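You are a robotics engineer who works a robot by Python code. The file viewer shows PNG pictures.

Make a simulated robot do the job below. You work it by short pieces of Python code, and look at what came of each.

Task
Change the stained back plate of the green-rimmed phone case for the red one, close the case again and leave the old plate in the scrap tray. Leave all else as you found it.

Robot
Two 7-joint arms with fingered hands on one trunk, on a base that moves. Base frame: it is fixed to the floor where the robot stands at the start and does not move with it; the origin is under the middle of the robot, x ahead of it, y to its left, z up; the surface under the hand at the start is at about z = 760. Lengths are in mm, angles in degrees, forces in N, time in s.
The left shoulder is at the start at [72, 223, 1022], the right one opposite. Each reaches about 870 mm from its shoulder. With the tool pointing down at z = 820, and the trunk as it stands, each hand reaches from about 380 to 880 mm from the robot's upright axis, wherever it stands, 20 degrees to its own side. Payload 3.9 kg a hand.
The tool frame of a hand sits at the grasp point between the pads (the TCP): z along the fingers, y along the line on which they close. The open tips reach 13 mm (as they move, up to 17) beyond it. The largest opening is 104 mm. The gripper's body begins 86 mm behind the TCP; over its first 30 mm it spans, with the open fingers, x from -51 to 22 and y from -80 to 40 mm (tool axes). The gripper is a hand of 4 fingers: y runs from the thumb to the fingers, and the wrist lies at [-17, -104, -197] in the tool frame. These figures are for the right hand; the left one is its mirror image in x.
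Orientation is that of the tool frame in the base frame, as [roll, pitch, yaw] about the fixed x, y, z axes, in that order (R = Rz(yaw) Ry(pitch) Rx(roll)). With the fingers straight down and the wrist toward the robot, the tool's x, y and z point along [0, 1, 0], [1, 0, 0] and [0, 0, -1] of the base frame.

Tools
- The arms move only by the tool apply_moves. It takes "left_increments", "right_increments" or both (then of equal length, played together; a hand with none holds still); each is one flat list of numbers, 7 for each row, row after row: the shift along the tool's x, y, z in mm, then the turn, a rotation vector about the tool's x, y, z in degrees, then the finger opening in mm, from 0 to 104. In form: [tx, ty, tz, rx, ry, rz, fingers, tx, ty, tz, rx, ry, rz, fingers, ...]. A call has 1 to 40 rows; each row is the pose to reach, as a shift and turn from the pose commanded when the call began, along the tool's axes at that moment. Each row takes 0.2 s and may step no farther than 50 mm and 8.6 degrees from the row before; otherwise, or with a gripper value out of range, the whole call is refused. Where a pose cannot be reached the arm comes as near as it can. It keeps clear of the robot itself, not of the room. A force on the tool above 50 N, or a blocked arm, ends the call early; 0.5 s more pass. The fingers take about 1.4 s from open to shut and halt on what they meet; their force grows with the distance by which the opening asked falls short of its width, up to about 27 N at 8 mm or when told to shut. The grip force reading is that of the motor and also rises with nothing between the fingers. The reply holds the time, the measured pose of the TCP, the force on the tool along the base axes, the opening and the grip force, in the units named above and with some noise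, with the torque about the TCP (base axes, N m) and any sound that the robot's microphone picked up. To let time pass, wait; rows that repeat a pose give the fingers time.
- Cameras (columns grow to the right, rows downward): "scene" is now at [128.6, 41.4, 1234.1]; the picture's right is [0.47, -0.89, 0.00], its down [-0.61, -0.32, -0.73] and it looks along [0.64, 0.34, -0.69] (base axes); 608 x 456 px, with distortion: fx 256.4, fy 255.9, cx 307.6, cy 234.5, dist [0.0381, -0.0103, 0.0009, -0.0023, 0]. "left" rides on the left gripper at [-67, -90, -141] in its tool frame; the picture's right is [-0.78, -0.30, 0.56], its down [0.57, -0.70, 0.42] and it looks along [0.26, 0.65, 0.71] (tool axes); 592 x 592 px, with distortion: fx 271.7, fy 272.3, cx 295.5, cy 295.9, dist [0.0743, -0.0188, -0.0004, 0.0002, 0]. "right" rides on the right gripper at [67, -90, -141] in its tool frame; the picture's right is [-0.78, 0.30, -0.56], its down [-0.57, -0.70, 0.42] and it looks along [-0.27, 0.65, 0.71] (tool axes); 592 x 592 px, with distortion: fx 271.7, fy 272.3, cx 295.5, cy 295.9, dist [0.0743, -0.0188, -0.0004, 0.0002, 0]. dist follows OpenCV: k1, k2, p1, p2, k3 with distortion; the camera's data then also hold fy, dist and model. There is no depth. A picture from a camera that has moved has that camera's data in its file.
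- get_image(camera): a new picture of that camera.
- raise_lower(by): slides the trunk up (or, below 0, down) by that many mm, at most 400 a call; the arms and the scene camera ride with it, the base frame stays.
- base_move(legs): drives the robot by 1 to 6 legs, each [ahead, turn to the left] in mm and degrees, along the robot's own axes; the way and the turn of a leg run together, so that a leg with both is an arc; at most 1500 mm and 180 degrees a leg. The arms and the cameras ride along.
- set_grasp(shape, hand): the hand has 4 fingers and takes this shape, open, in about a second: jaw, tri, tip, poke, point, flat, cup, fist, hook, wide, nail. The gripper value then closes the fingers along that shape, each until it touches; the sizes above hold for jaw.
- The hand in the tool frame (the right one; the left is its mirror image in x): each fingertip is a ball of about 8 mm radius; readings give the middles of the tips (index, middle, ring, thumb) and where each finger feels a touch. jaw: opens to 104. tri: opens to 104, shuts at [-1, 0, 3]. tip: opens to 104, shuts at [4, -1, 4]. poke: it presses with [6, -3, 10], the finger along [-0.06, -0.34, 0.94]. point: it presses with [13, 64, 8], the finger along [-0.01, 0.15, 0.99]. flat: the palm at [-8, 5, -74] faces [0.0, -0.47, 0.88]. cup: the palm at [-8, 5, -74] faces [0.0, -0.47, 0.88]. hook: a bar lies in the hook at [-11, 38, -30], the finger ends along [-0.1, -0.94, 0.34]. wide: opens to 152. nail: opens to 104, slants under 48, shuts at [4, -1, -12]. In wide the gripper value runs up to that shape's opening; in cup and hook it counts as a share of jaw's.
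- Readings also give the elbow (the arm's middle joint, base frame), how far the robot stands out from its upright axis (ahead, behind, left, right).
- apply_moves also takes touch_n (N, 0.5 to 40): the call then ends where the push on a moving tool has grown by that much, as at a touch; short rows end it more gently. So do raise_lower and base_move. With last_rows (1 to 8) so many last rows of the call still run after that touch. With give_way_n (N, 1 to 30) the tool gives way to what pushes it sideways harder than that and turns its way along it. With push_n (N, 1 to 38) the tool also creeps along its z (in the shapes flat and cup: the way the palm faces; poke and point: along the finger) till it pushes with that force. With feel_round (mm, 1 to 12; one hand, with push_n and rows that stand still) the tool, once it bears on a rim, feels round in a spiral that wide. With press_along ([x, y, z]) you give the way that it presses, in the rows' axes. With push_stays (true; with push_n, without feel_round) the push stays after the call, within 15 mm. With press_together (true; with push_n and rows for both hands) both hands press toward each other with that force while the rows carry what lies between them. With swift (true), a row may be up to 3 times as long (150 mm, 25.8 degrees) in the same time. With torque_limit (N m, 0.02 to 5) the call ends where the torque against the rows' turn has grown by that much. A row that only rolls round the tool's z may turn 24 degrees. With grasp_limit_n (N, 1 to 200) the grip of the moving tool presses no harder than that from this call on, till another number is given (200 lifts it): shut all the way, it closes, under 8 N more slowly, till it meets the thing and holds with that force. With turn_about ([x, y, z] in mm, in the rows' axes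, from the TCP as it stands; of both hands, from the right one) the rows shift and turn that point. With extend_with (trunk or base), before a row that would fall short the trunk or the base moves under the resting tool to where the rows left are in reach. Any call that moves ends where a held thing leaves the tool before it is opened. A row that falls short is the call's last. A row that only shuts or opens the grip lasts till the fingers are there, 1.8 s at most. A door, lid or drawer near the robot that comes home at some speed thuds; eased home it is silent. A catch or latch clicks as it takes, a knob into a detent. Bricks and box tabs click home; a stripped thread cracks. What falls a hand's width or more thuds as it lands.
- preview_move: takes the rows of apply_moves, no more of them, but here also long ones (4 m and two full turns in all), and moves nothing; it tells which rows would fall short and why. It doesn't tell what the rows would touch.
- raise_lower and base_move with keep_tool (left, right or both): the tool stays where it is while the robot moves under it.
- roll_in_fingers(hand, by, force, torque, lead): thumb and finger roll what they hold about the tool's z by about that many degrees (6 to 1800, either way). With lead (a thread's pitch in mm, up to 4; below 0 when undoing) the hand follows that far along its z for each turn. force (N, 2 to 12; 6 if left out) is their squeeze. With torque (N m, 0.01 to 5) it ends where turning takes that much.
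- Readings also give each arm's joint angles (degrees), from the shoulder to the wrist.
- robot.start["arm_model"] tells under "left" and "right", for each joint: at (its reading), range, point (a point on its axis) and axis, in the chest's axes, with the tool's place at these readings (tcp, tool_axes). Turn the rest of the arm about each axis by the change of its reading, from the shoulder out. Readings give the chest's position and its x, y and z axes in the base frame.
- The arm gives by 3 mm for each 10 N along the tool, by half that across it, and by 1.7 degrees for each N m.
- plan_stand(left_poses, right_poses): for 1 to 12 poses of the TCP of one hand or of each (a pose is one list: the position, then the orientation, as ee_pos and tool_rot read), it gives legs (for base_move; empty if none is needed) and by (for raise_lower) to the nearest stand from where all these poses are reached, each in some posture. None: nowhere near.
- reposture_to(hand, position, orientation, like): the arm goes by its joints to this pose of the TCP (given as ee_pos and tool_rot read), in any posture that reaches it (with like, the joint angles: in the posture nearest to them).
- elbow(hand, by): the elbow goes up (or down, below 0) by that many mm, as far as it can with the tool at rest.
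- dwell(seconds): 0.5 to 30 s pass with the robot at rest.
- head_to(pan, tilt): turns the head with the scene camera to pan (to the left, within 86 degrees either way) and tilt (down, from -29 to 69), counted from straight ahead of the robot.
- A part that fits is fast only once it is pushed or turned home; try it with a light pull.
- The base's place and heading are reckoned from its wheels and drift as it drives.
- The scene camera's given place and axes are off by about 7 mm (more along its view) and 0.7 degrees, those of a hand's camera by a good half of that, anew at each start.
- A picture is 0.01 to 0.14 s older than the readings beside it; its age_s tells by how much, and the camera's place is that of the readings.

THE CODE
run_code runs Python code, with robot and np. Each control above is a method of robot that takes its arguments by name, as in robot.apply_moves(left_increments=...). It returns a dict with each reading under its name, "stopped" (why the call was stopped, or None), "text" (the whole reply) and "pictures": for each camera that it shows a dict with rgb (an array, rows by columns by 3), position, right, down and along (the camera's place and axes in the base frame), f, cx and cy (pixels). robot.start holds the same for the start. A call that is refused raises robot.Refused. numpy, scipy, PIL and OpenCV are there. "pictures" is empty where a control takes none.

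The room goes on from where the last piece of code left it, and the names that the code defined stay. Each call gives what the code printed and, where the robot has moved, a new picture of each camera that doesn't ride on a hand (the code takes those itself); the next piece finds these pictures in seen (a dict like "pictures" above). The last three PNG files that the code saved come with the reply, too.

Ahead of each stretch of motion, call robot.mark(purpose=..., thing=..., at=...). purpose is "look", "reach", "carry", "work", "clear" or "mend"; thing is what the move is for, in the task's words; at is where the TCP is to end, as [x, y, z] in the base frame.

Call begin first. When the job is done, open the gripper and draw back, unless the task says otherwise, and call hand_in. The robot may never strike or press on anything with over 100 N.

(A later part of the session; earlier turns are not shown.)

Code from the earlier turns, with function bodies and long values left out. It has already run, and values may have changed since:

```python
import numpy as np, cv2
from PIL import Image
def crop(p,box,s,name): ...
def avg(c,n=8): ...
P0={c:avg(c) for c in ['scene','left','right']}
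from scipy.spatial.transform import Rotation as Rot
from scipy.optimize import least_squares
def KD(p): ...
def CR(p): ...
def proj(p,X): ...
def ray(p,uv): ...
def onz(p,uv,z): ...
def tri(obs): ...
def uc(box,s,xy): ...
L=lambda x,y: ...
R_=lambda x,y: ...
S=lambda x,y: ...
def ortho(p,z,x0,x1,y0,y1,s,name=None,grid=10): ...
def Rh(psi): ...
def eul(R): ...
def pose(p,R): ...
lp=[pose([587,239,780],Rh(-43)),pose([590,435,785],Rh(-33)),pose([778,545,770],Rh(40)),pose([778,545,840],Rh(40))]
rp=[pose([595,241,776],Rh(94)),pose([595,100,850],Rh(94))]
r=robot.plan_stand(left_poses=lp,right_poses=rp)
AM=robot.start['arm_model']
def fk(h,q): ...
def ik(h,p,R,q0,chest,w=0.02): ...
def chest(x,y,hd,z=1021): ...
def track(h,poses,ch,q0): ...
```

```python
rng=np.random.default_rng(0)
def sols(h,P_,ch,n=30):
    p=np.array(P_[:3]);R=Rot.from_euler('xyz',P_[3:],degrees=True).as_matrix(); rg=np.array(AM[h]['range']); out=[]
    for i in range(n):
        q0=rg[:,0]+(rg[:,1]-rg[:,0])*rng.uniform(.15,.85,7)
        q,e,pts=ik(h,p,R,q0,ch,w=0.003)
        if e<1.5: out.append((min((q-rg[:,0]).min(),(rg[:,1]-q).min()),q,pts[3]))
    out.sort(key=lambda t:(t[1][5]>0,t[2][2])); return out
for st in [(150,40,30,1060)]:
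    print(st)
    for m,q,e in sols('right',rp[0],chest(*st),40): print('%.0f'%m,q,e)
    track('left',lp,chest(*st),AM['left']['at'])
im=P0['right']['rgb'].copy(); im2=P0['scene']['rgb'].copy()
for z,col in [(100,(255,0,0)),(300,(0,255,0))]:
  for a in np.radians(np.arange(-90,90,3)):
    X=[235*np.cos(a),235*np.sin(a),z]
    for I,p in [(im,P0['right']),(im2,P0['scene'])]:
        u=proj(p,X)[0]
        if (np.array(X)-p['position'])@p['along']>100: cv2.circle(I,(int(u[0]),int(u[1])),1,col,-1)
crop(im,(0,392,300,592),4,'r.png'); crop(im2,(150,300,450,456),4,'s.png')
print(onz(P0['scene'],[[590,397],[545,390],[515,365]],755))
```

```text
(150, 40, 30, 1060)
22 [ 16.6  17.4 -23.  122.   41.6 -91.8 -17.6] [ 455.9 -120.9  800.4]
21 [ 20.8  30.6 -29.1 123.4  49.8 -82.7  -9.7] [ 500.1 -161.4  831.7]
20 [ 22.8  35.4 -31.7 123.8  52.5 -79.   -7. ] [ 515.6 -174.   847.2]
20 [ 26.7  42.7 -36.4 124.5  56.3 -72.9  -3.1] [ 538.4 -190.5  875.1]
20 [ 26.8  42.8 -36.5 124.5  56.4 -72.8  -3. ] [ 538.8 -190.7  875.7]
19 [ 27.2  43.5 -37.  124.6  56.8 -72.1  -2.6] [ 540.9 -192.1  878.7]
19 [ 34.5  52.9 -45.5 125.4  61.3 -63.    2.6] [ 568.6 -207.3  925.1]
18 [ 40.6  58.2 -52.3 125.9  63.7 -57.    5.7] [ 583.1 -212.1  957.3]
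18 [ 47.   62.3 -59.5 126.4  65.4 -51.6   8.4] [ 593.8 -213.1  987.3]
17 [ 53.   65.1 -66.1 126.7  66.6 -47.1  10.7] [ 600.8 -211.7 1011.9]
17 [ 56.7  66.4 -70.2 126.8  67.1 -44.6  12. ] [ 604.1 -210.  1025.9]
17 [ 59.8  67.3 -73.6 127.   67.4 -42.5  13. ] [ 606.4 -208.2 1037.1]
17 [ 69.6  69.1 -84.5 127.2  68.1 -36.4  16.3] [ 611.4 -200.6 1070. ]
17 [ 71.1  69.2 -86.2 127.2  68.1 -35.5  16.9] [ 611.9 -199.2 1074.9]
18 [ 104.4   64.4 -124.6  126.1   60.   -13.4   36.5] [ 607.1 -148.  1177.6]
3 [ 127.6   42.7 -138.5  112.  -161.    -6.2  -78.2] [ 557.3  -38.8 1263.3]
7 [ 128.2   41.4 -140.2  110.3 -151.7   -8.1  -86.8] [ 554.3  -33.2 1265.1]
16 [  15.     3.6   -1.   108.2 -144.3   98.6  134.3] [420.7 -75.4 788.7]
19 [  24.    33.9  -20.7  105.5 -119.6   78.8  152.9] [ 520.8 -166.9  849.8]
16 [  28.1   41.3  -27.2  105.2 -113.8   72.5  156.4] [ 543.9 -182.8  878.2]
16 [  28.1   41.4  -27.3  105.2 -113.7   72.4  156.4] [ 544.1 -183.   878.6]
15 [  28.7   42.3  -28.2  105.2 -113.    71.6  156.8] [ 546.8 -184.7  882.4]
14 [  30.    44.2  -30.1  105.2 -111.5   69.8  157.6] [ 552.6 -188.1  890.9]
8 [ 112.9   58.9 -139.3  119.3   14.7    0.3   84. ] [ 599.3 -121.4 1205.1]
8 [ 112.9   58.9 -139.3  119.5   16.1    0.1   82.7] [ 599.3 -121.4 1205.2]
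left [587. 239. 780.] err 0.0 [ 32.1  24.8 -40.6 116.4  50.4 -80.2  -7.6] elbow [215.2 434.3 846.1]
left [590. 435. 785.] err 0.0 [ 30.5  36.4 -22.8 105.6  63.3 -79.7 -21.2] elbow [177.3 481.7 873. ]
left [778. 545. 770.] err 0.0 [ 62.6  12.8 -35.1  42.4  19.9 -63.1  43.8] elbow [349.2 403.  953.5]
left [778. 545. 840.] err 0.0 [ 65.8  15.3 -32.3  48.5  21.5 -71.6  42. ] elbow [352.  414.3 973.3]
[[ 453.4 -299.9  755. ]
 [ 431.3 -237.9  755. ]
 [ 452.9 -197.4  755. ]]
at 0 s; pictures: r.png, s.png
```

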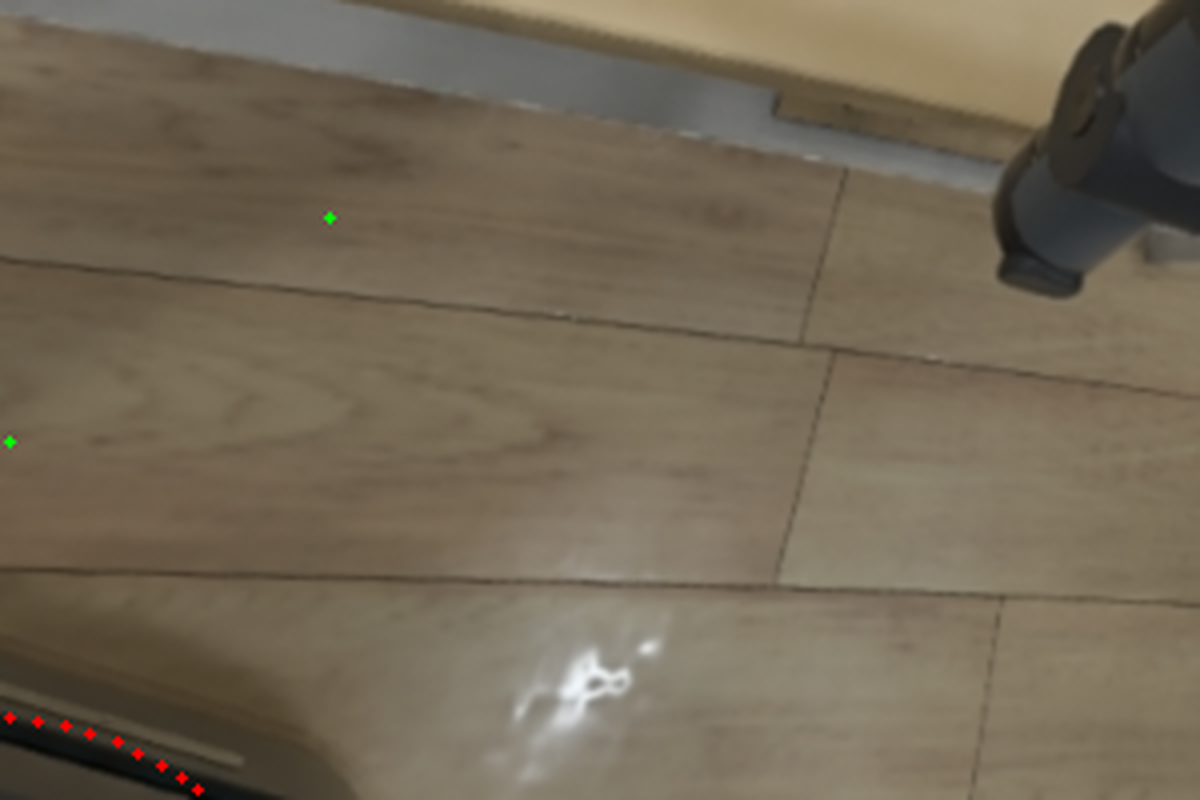

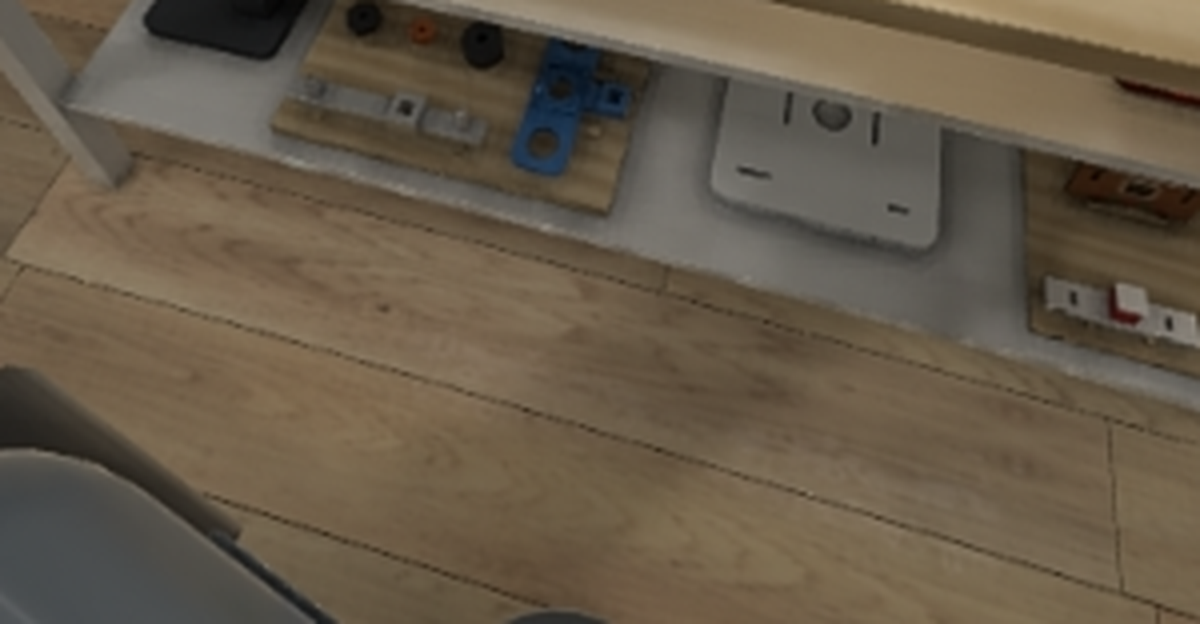

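```python
def avg(c,n=6):
    a=[];ps=[];rs=[]
    for i in range(n):
        r=robot.get_image(camera=c); p=r['pictures'][c]; a.append(p['rgb'].astype(float)); ps.append(p); rs.append(r)
    q=dict(p); q['rgb']=np.clip(np.mean(a,0)+.5,0,255).astype(np.uint8)
    for k in ['position','right','down','along']: q[k]=np.mean([x[k] for x in ps],0)
    q['cam']=c; q['sd']=np.std([x['position'] for x in ps],0); q['r']=r
    return q
P0={c:avg(c) for c in ['scene','left','right']}
print([P0[c]['sd'] for c in P0], P0['left']['r'].keys())
robot.mark(purpose='reach',thing='green-rimmed phone case',at=[629,185,926])
r=robot.base_move(legs=[[153,20]]); print(r['text'])
P1={c:avg(c) for c in ['scene','left','right']}
crop(P1['left'],(0,0,592,592),2,'l.png');crop(P1['right'],(0,0,592,592),2,'r.png');crop(P1['scene'],(0,0,608,456),2,'s.png')
```

```text
[array([0., 0., 0.]), array([0., 0., 0.]), array([0., 0., 0.])] dict_keys(['stopped', 'text', 'taken', 'pictures'])
time: 2.1
left_ee_pos: [451.9, 554.8, 913.3]
left_tool_rot: [180.0, 0.0, 110.3]
left_contact_force: [0.2, -0.1, 0.2]
left_wrist_torque: [0.03, 0.03, -0.01]
left_grip_width: 103.7
left_grip_force: 0.0
left_shape: jaw
left_fingertips: [[-12.2, 58.8, 2.9], [11.0, 59.8, 3.5], [34.8, 60.7, -0.3], [0.0, -60.0, 1.0]]
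left_joint angles: [5.9, 50.9, 24.4, 133.6, 56.2, -103.4, 22.1]
left_elbow: [108.4, 496.8, 853.3]
right_ee_pos: [631.2, 188.4, 928.7]
right_tool_rot: [180.0, 0.0, 110.3]
right_contact_force: [-0.2, 0.8, 0.1]
right_wrist_torque: [-0.01, 0.02, 0.03]
right_grip_width: 103.7
right_grip_force: 0.1
right_shape: jaw
right_fingertips: [[12.5, 58.9, 2.9], [-11.5, 59.9, 4.0], [-35.3, 60.9, -0.4], [-0.2, -59.7, 1.3]]
right_joint angles: [82.8, 52.9, -54.9, 110.3, -115.6, 93.3, -109.6]
right_elbow: [596.9, -196.9, 1070.9]
trunk travel left (down, up): [-475.0, 465.0]
robot x, y, heading: [152.3, 27.6, 20.5]
stands out: [582.0, 235.0, 532.0, 433.0]
chest position: [152.7, 27.3, 1021.9]
chest axes: [[0.9377, 0.3475, 0.0001], [-0.3475, 0.9377, 0.0002], [-0.0001, -0.0002, 1.0]]
head pan, tilt: [27.7, 43.4]
at 2 s; pictures: scene, l.png, r.png, s.png
```

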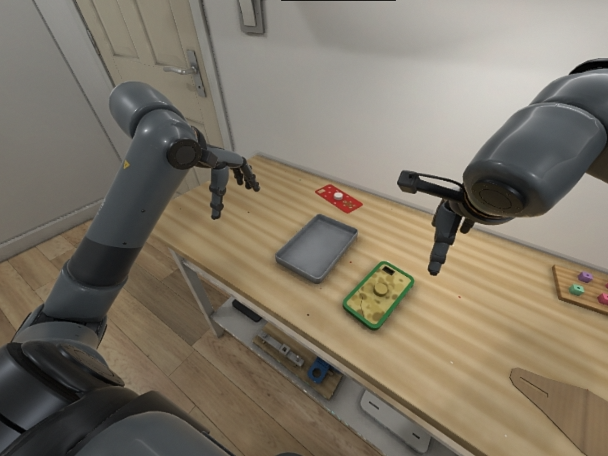

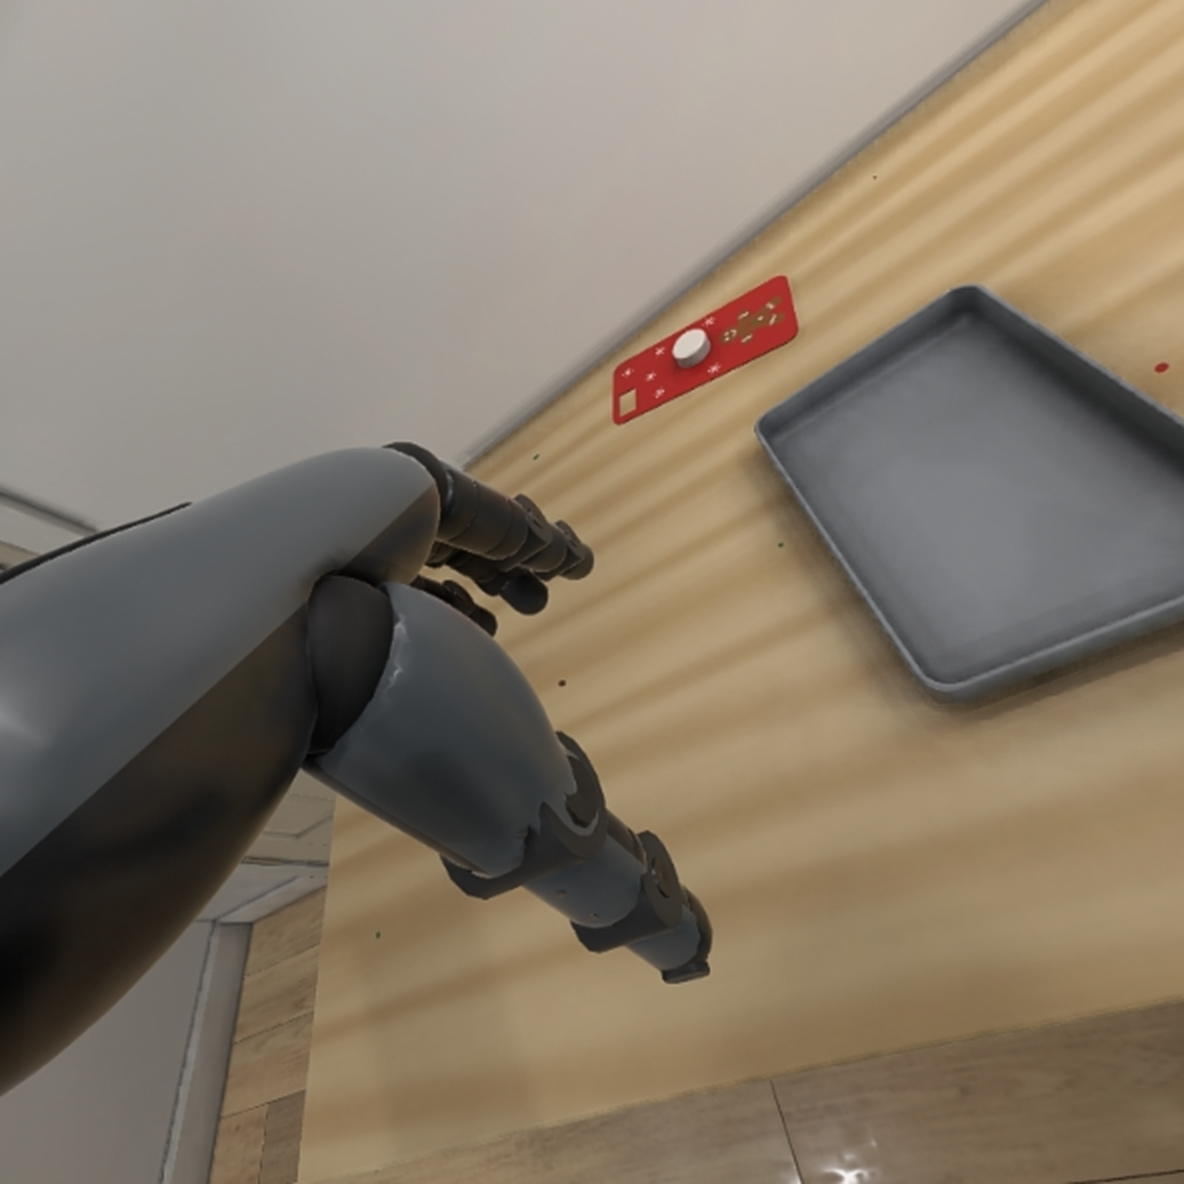

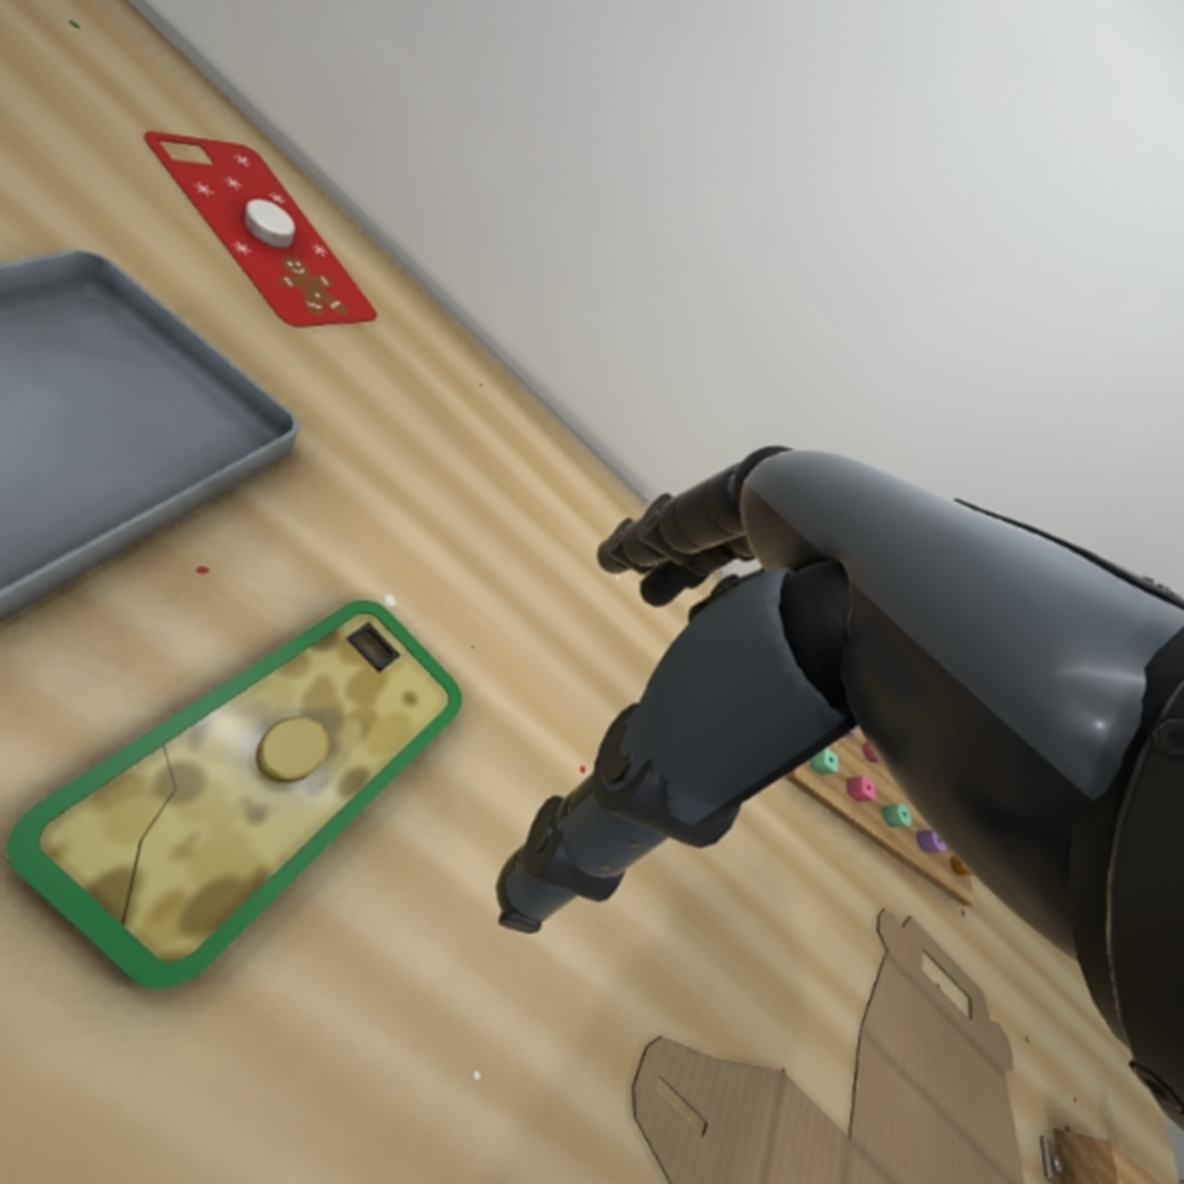

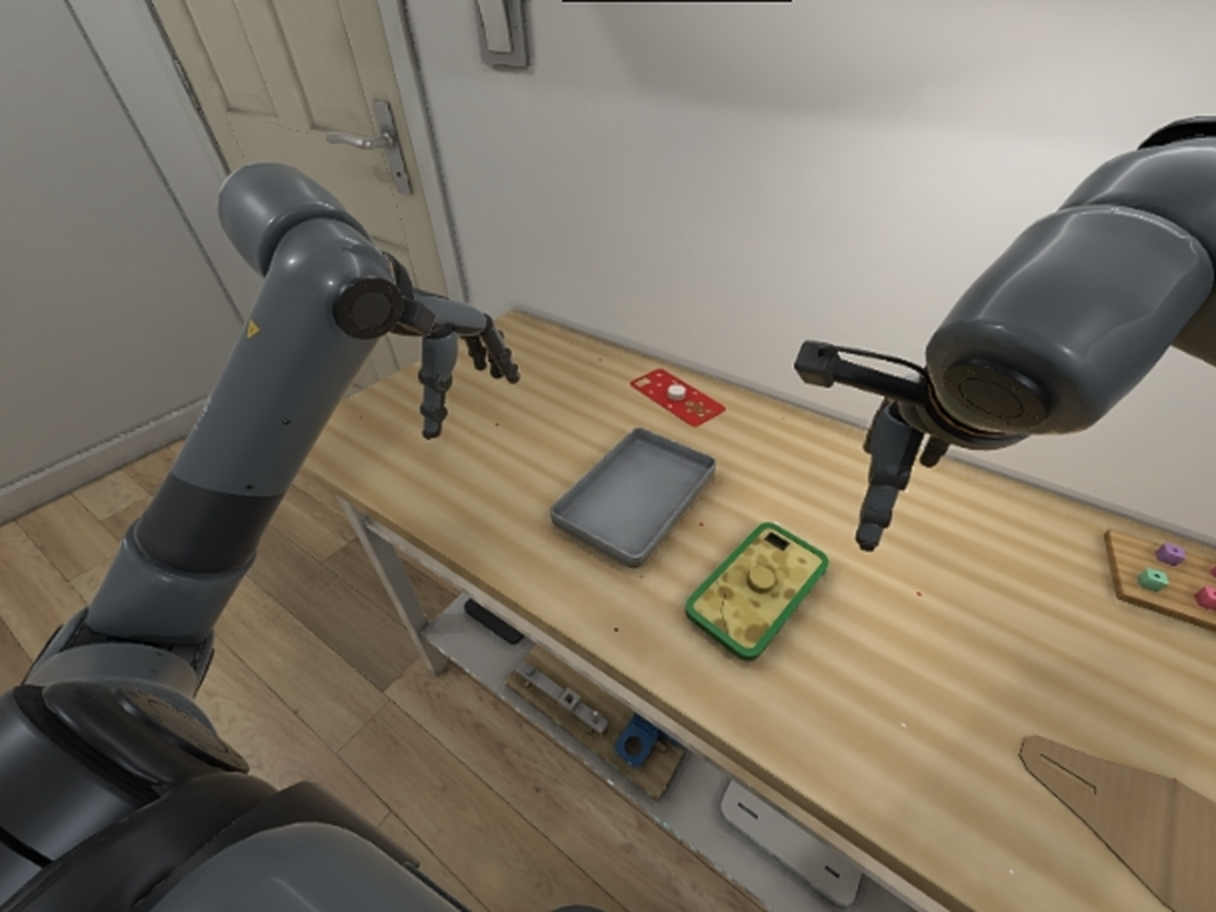

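```python
for c in P1: print(c,P1[c]['position'],np.round(P1[c]['along'],4).tolist())
np.set_printoptions(precision=2,suppress=True,linewidth=170)
a=ortho(P1['right'],762,420,900,0,700,2,'r.png',50);
a=ortho(P1['left'],762,380,900,250,950,2,'l.png',50);
a=ortho(P1['scene'],762,380,900,0,800,1.8,'s.png',50);
```

```text
scene [ 258.   110.8 1234.2] [0.4861, 0.541, -0.6863]
left [ 390.3  461.4 1054.4] [0.5162, 0.4742, -0.7132]
right [ 522.2  219.8 1067.9] [0.7001, -0.0236, -0.7137]
at 2 s; pictures: r.png, l.png, s.png
```

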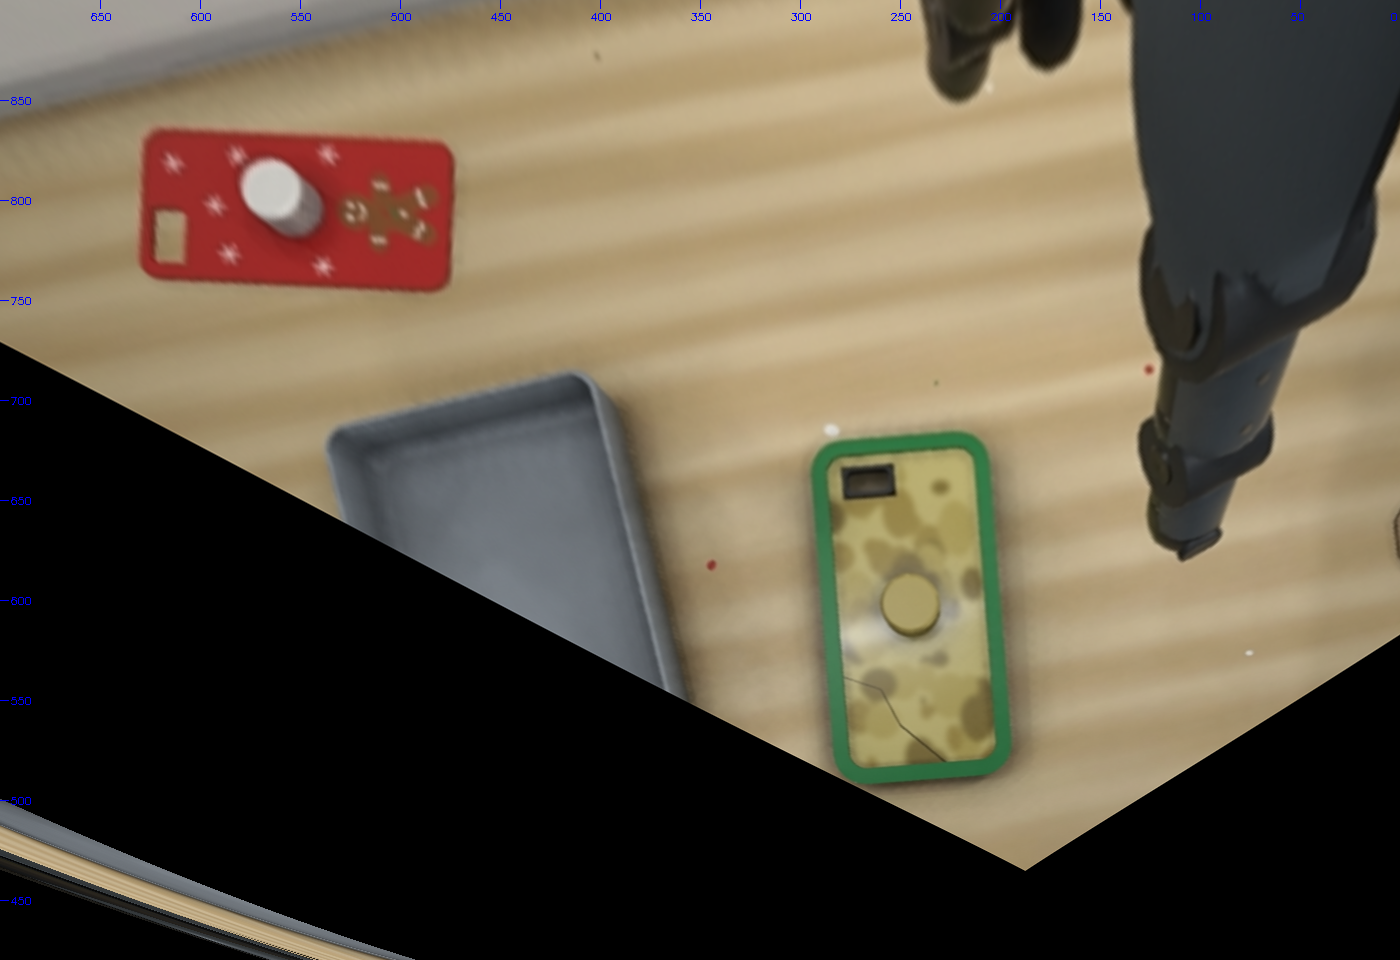

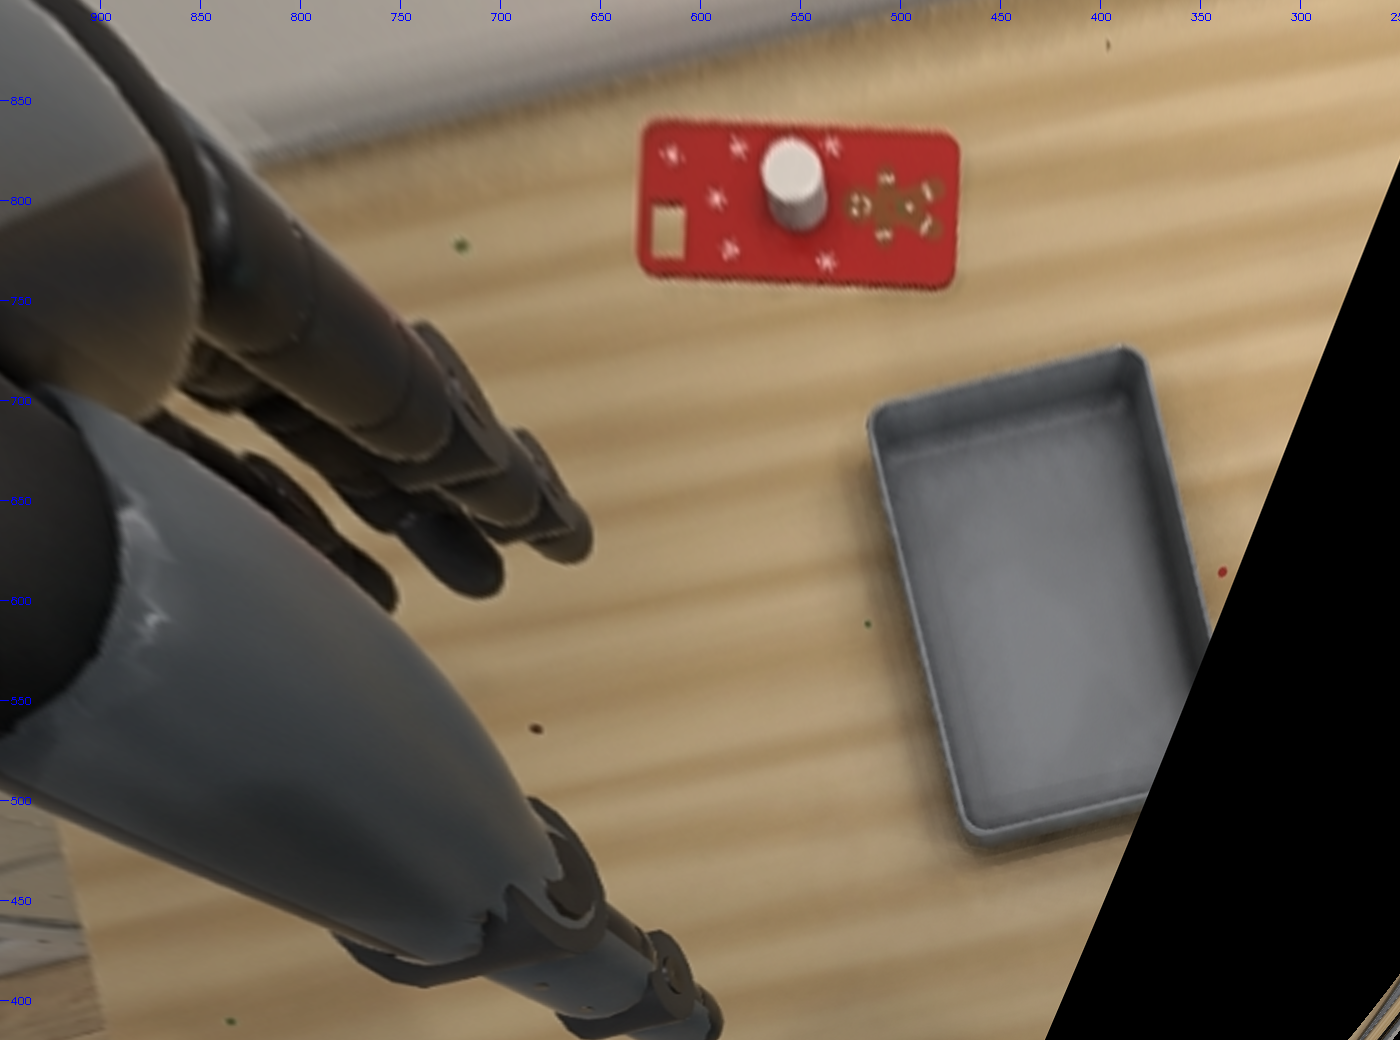

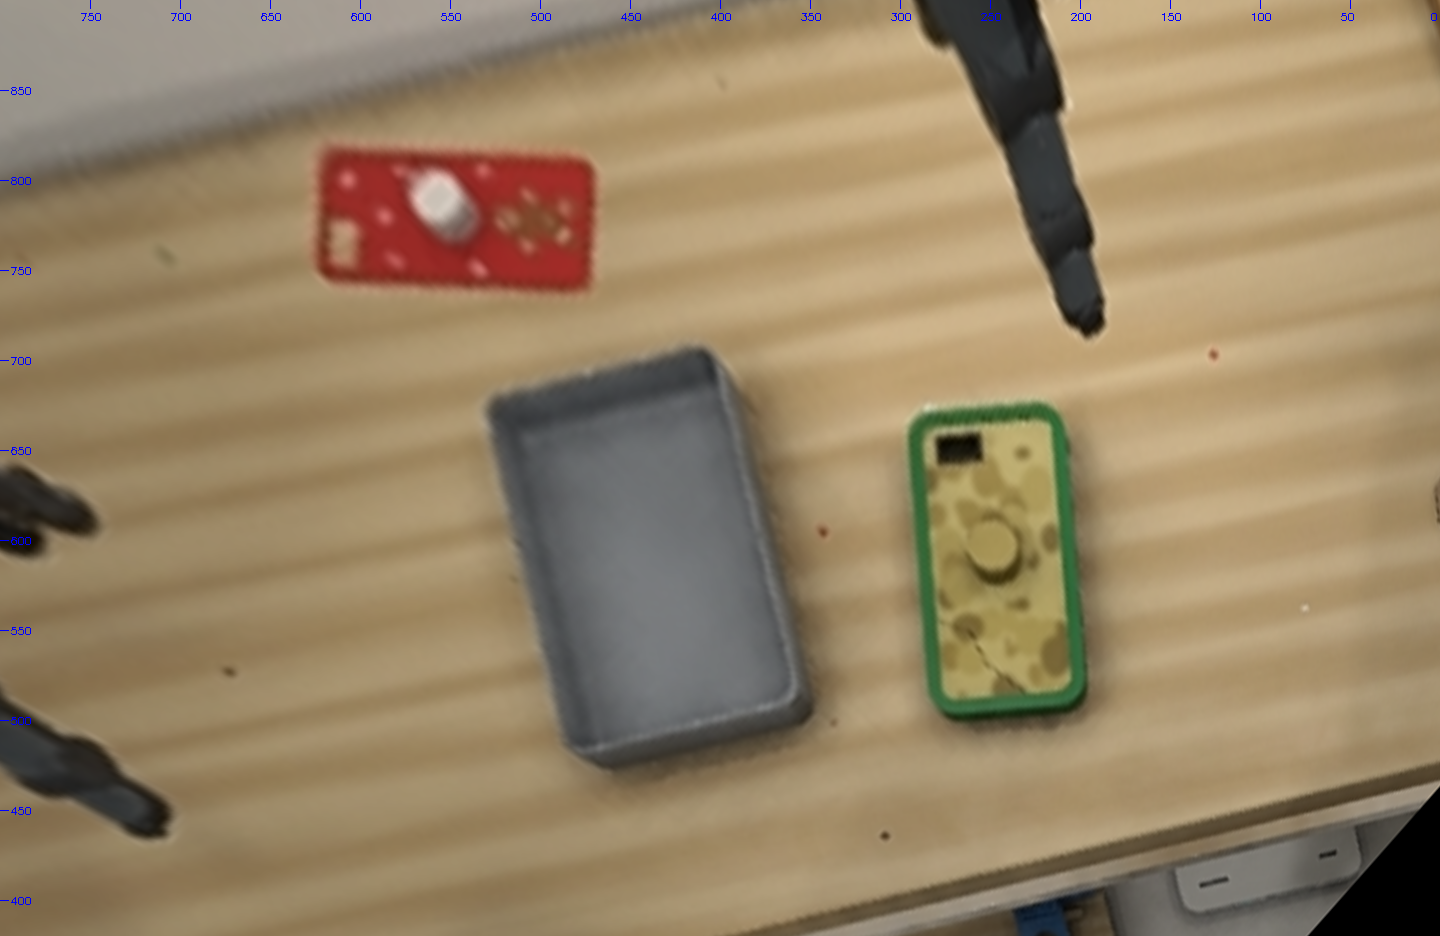

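```python
from scipy import ndimage as ndi
FE=dict(A=(612,342,'d'),B=(710,124,'d'),C=(708,230,'d'),D=(682,284,'w'),E=(568,74,'w'),F=(437,309,'d'),G=(500,337,'d'),H=(875,400,'d'),I=(532,678,'d'),J=(770,715,'d'),K=(588,516,'d'),L=(852,206,'w'),M=(520,-25,'w'),N=(390,835,'d'),
 S1=(818,613,'s'),S3=(822,535,'s'),S4=(797,591,'s'),S5=(772,585,'s'),S6=(766,537,'s'),T1=(647,227,'p'))
def blob(p,uv,kind,rad=6,sz=9):
    u,v=int(round(uv[0])),int(round(uv[1])); H,W=p['rgb'].shape[:2]; m=rad+9
    if not(rad<=u<W-rad and rad<=v<H-rad): return None
    im=np.pad(p['rgb'].astype(float),((m,m),(m,m),(0,0)),mode='edge')[v:v+2*m+1,u:u+2*m+1]
    ch={'d':-(im[...,1]+im[...,0]*.3),'p':-(im[...,1]+im[...,0]*.3),'w':im[...,2],'s':im[...,1]}[kind]
    if kind=='p': sz=15
    d=ch-ndi.median_filter(ch,sz); g=ndi.gaussian_filter(d,.8)
    yy,xx=np.mgrid[-m:m+1,-m:m+1]; g2=np.where(xx**2+yy**2<=rad**2,g,-1e9)
    j,i=np.unravel_index(g2.argmax(),g.shape); pk=g[j,i]
    lab,_=ndi.label(g>pk*.35); w=np.where(lab==lab[j,i],g-pk*.35,0)
    if pk<=0 or w.sum()<=0: return None
    return np.array([u+(w*xx).sum()/w.sum(),v+(w*yy).sum()/w.sum()]),pk,(w>0).sum()
VIEWS={}
for c in P0: VIEWS['0'+c]=P0[c]; VIEWS['1'+c]=P1[c]
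OBS={}
def montage(keys,name,cols=14):
    T=[]
    for (vn,fn) in keys:
        uv=OBS[(vn,fn)]; p=VIEWS[vn]; M=np.array([[4,0,44-4*uv[0]],[0,4,44-4*uv[1]]])
        t=cv2.warpAffine(p['rgb'],M,(88,88),flags=cv2.INTER_CUBIC); cv2.circle(t,(44,44),14,(0,255,255),1); cv2.putText(t,vn[:3]+' '+fn,(1,10),0,.4,(0,0,255),1); T.append(t)
    while len(T)%cols: T.append(np.zeros((88,88,3),np.uint8))
    Image.fromarray(np.vstack([np.hstack(T[i:i+cols]) for i in range(0,len(T),cols)])).save(name)
for vn,p in VIEWS.items():
    for fn,(x,y,k) in FE.items():
        X=np.array([x,y,773 if k=='p' else 762.])
        if p['cam']=='scene': X[0]-=9
        if vn=='1right': X[0]+=3
        if (X-p['position'])@p['along']<50: continue
        dd=(X-p['position']);
        if np.degrees(np.arccos(dd@p['along']/np.linalg.norm(dd)))>58: continue
        b=blob(p,proj(p,X)[0],k,rad=3 if (k=='s' and p['cam']=='scene') else 5)
        if b and b[1]>5: OBS[(vn,fn)]=b[0]
montage(list(OBS),'m.png')
```

```text
at 2 s; pictures: m.png
```

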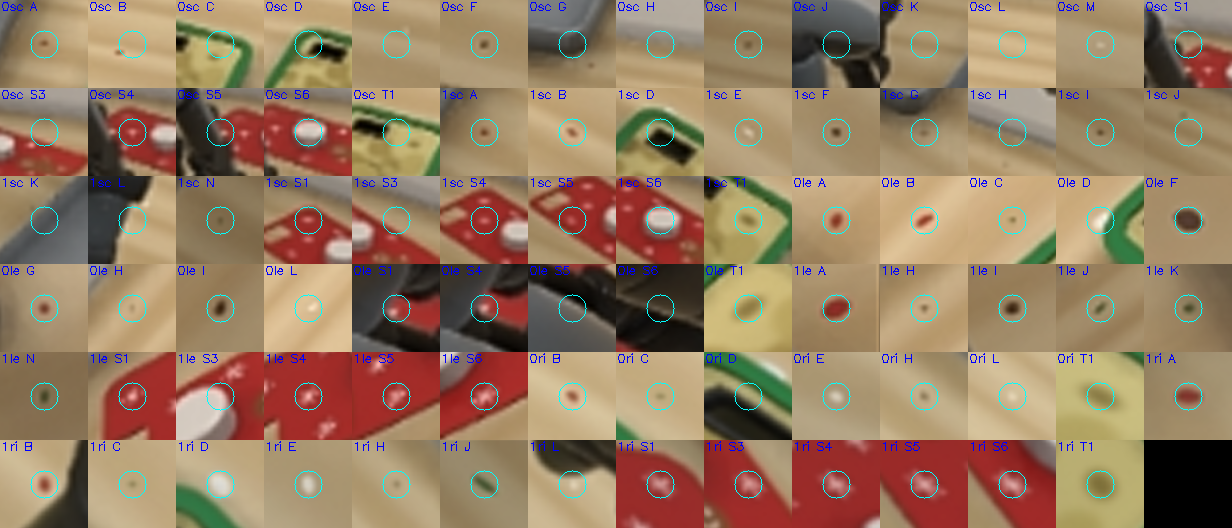

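```python
good={'0scene':'A F I M S4','1scene':'A B E F G I N S1 S4 T1','0left':'A B C F G H I T1','1left':'A H I J K N S1 S4 S5 S6','0right':'B C E H L T1','1right':'A B C D E H J S1 S3 S4 S5 S6 T1'}
OBS={k:v for k,v in OBS.items() if k[1] in good[k[0]].split()}
CAL={c:np.zeros(6) for c in ['scene','left','right']}; ODO=np.zeros(3); VC={}
PTS={fn:np.array([x,y,773 if k=='p' else 762.]) for fn,(x,y,k) in FE.items()}
ZT=762.
def corr(p,cal=None,odo=None,vc=None,old=False):
    cal=CAL[p['cam']] if cal is None else cal
    R=CR(p).T; pos=p['position']+R@cal[:3]; R=R@Rot.from_rotvec(np.radians(cal[3:])).as_matrix()
    if vc is not None: pos=pos+vc[:3]; R=Rot.from_rotvec(np.radians(vc[3:])).as_matrix()@R
    if old:
        odo=ODO if odo is None else odo
        Z=Rot.from_euler('z',odo[2],degrees=True).as_matrix(); pos=Z@pos+[odo[0],odo[1],0]; R=Z@R
    q=dict(p); q['position']=pos; q['right'],q['down'],q['along']=R.T; return q
def V(vn): return corr(VIEWS[vn],vc=VC.get(vn),old=vn[0]=='0' and vn[1].isalpha())
EXTRA=[]
def BA(zprior=(762,10),verbose=True):
    global ODO,ZT
    vns=sorted({k[0] for k in OBS}); fns=sorted({k[1] for k in OBS}); cams=['scene','left','right']
    x0=np.r_[np.concatenate([CAL[c] for c in cams]),ODO,ZT,np.concatenate([VC.get(v,np.zeros(6)) for v in vns]),np.concatenate([PTS[f] for f in fns])]
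    byv={v:[f for f in fns if (v,f) in OBS] for v in vns}; fi={f:i for i,f in enumerate(fns)}
    def un(x):
        return {c:x[6*i:6*i+6] for i,c in enumerate(cams)},x[18:21],x[21],x[22:22+6*len(vns)].reshape(-1,6),x[22+6*len(vns):].reshape(-1,3)
    def f(x,rep=False):
        cal,odo,zt,vc,X=un(x); res=[]
        for i,v in enumerate(vns):
            p=corr(VIEWS[v],cal[VIEWS[v]['cam']],odo,vc[i],old=v[0]=='0' and v[1].isalpha())
            e=proj(p,X[[fi[f] for f in byv[v]]])-np.array([OBS[(v,f)] for f in byv[v]])
            if rep: print(v,'rms %.2f'%np.sqrt((e**2).mean()),[(f,np.round(a,1).tolist()) for f,a in zip(byv[v],e) if np.abs(a).max()>.6],vc[i])
            res.append(e.ravel()/.25); res.append(vc[i]/np.array([.7,.7,.7,.05,.05,.05]))
        for c in cams: res.append(cal[c]/(np.array([4,4,6,.45,.45,.45])*(1 if c=='scene' else .6)))
        res.append(odo/np.array([4,4,.5])); res.append([(zt-zprior[0])/zprior[1]])
        for f_ in fns:
            k=FE[f_][2]
            if k in 'dw': res.append([(X[fi[f_],2]-zt)/.15])
            elif k=='s': res.append([(X[fi[f_],2]-zt-1.5)/.7])
            else: res.append([(X[fi[f_],2]-zt-11)/10])
        return np.concatenate(res)
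    s=least_squares(f,x0,loss='soft_l1',f_scale=2.)
    cal,ODO,ZT,vc,X=un(s.x)
    for c in cams: CAL[c]=cal[c]
    for i,v in enumerate(vns): VC[v]=vc[i]
    for f_ in fns: PTS[f_]=X[fi[f_]]
    sd=np.sqrt(np.diag(np.linalg.inv(s.jac.T@s.jac)))
    if verbose:
        f(s.x,True); print(CAL,ODO,'ZT',ZT,'sd',sd[:22]); print({k:PTS[k] for k in fns if FE[k][2] in 'p' or k in 'AB'},sd[22+6*len(vns):][:3])
BA()
def detect(vn,names=None,rad=2,thr=5):
    p=V(vn); new=[]
    for fn in (names or FE):
        X=PTS[fn]; dd=X-p['position']
        if np.degrees(np.arccos(dd@p['along']/np.linalg.norm(dd)))>58 or (vn,fn) in OBS: continue
        uv=proj(p,X)[0]; b=blob(p,uv,FE[fn][2],rad=rad)
        if b and b[1]>thr and np.linalg.norm(b[0]-uv)<rad+.3: OBS[(vn,fn)]=b[0]; new.append((vn,fn))
    return new
new=sum([detect(v) for v in VIEWS],[]); montage(new,'m.png'); print(new)
```

```text
0left rms 0.05 [] [ 0.33 -0.09  0.21  0.   -0.01 -0.02]
0right rms 0.05 [] [-0.34 -0.05 -0.32 -0.01  0.02  0.03]
0scene rms 0.17 [] [ 0.07  0.16  0.2   0.   -0.01  0.  ]
1left rms 0.05 [] [-0.17  0.05 -0.31 -0.01  0.02  0.02]
1right rms 0.07 [] [ 0.09  0.15  0.35  0.01 -0.01 -0.03]
1scene rms 0.10 [] [ 0.02 -0.22 -0.13 -0.    0.   -0.  ]
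{'scene': array([ 1.68, -1.2 , -4.34,  0.42,  0.12, -0.04]), 'left': array([-0.1 , -0.94,  7.23, -0.23,  0.07,  0.1 ]), 'right': array([-1.02,  1.06, -5.56, -0.15, -0.09, -0.17])} [1.98 0.6  0.12] ZT 762.2103884869955 sd [2.32 2.18 3.75 0.14 0.18 0.16 1.95 1.86 3.43 0.14 0.14 0.15 2.05 1.8  3.33 0.14 0.18 0.15 1.34 1.72 0.07 4.7 ]
{'A': array([612.57, 344.87, 762.17]), 'B': array([711.65, 124.4 , 762.23]), 'T1': array([646.9 , 229.28, 773.95])} [3.61 2.02 4.7 ]
[('0scene', 'C'), ('0scene', 'G'), ('0scene', 'L'), ('0scene', 'S3'), ('0scene', 'T1'), ('1scene', 'D'), ('1scene', 'K'), ('1scene', 'M'), ('1scene', 'S3'), ('1scene', 'S5'), ('1scene', 'S6'), ('0left', 'D'), ('0left', 'L'), ('0left', 'S4'), ('1left', 'S3'), ('0right', 'D'), ('0right', 'M'), ('1right', 'L')]
at 2 s; pictures: m.png
```

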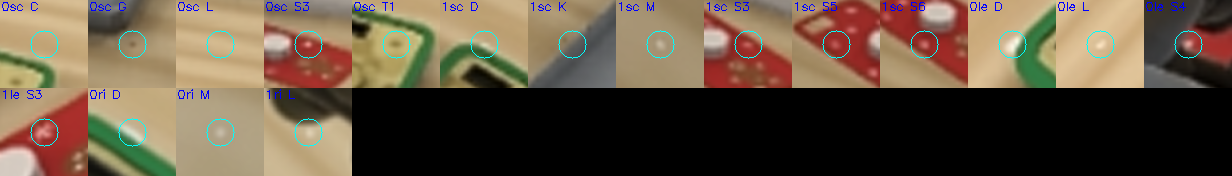

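```python
for k in [('0scene','C'),('0scene','L'),('1scene','D'),('1scene','K'),('0left','D'),('0right','D'),('1right','L'),('1left','S3')]: OBS.pop(k,None)
BA(verbose=False); print(CAL,ZT)
st1=r
def toolR(r,h): return Rot.from_euler('xyz',r[h+'_tool_rot'],degrees=True).as_matrix()
# nominal mount, from the mean of the readings
for h in ['left','right']:
    for rr,PP in [(robot.start,P0),(st1,P1)]:
        Rt=toolR(rr,h); print(h,Rt.T@(PP[h]['position']-rr[h+'_ee_pos']),np.round(CR(PP[h])@Rt,4).tolist())
MNT={}
Rr=np.array([[-0.776,0.2953,-0.5573],[-0.5717,-0.7025,-0.4239*-1],[-0.2663,0.6475,0.714]])
U,_,Vv=np.linalg.svd(Rr); Rr=U@Vv; MNT['right']=(np.array([67,-90,-141.]),Rr)
Rl=Rr*np.array([[1,-1,-1],[-1,1,1],[-1,1,1]]); MNT['left']=(np.array([-67,-90,-141.]),Rl)
def toolcam(h,p):
    q=dict(p); q['position']=MNT[h][0]; q['right'],q['down'],q['along']=MNT[h][1]; return corr(q)
def ballpts(p,c,rad):
    d=c-p['position']; D=np.linalg.norm(d); d=d/D; a=np.cross(d,[0.3,.5,.8]); a/=np.linalg.norm(a); b=np.cross(d,a)
    t=np.radians(np.arange(0,360,12)); rr=rad*np.sqrt(1-(rad/D)**2)
    return c-d*rad*rad/D+rr*(np.outer(np.cos(t),a)+np.outer(np.sin(t),b))
def over(p,pts,box,s,name=None,col=(0,255,255)):
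    im=np.array(Image.fromarray(p['rgb']).crop(box).resize((int((box[2]-box[0])*s),int((box[3]-box[1])*s)),Image.BICUBIC))
    for u in proj(p,pts): cv2.circle(im,(int(round((u[0]-box[0]+.5)*s-.5)),int(round((u[1]-box[1]+.5)*s-.5))),1,col,-1)
    if name: Image.fromarray(im).save(name)
    return im
ims=[]
for h,b1,b2 in [('left',(230,240,310,330),(300,420,380,510)),('right',(285,240,365,330),(230,395,310,485))]:
    q=toolcam(h,P1[h]); q['rgb']=(255*(q['rgb']/255.)**.6).astype(np.uint8); pts=np.vstack([ballpts(q,np.array(c),8) for c in st1[h+'_fingertips']])
    ims.append(np.vstack([over(q,pts,b1,7),over(q,pts,b2,7)]))
Image.fromarray(np.hstack(ims)).save('m.png')
```

```text
{'scene': array([ 1.91, -1.59, -4.4 ,  0.38,  0.1 ,  0.01]), 'left': array([-0.15, -0.94,  7.02, -0.24,  0.07,  0.11]), 'right': array([-1.15,  1.19, -5.29, -0.13, -0.09, -0.16])} 762.309615225808
left [ -66.8  -90.2 -139.5] [[-0.7759, -0.2955, 0.5574], [0.5721, -0.702, 0.4241], [0.266, 0.6479, 0.7138]]
left [ -66.23  -90.18 -141.1 ] [[-0.7756, -0.2955, 0.5577], [0.5725, -0.7014, 0.4245], [0.2657, 0.6486, 0.7132]]
right [  67.   -89.6 -142.9] [[-0.7762, 0.2951, -0.5572], [-0.5713, -0.7029, 0.4236], [-0.2667, 0.6471, 0.7142]]
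right [  67.27  -91.34 -139.2 ] [[-0.7755, 0.2966, -0.5574], [-0.5731, -0.7011, 0.4242], [-0.265, 0.6484, 0.7137]]
at 2 s; pictures: m.png
```

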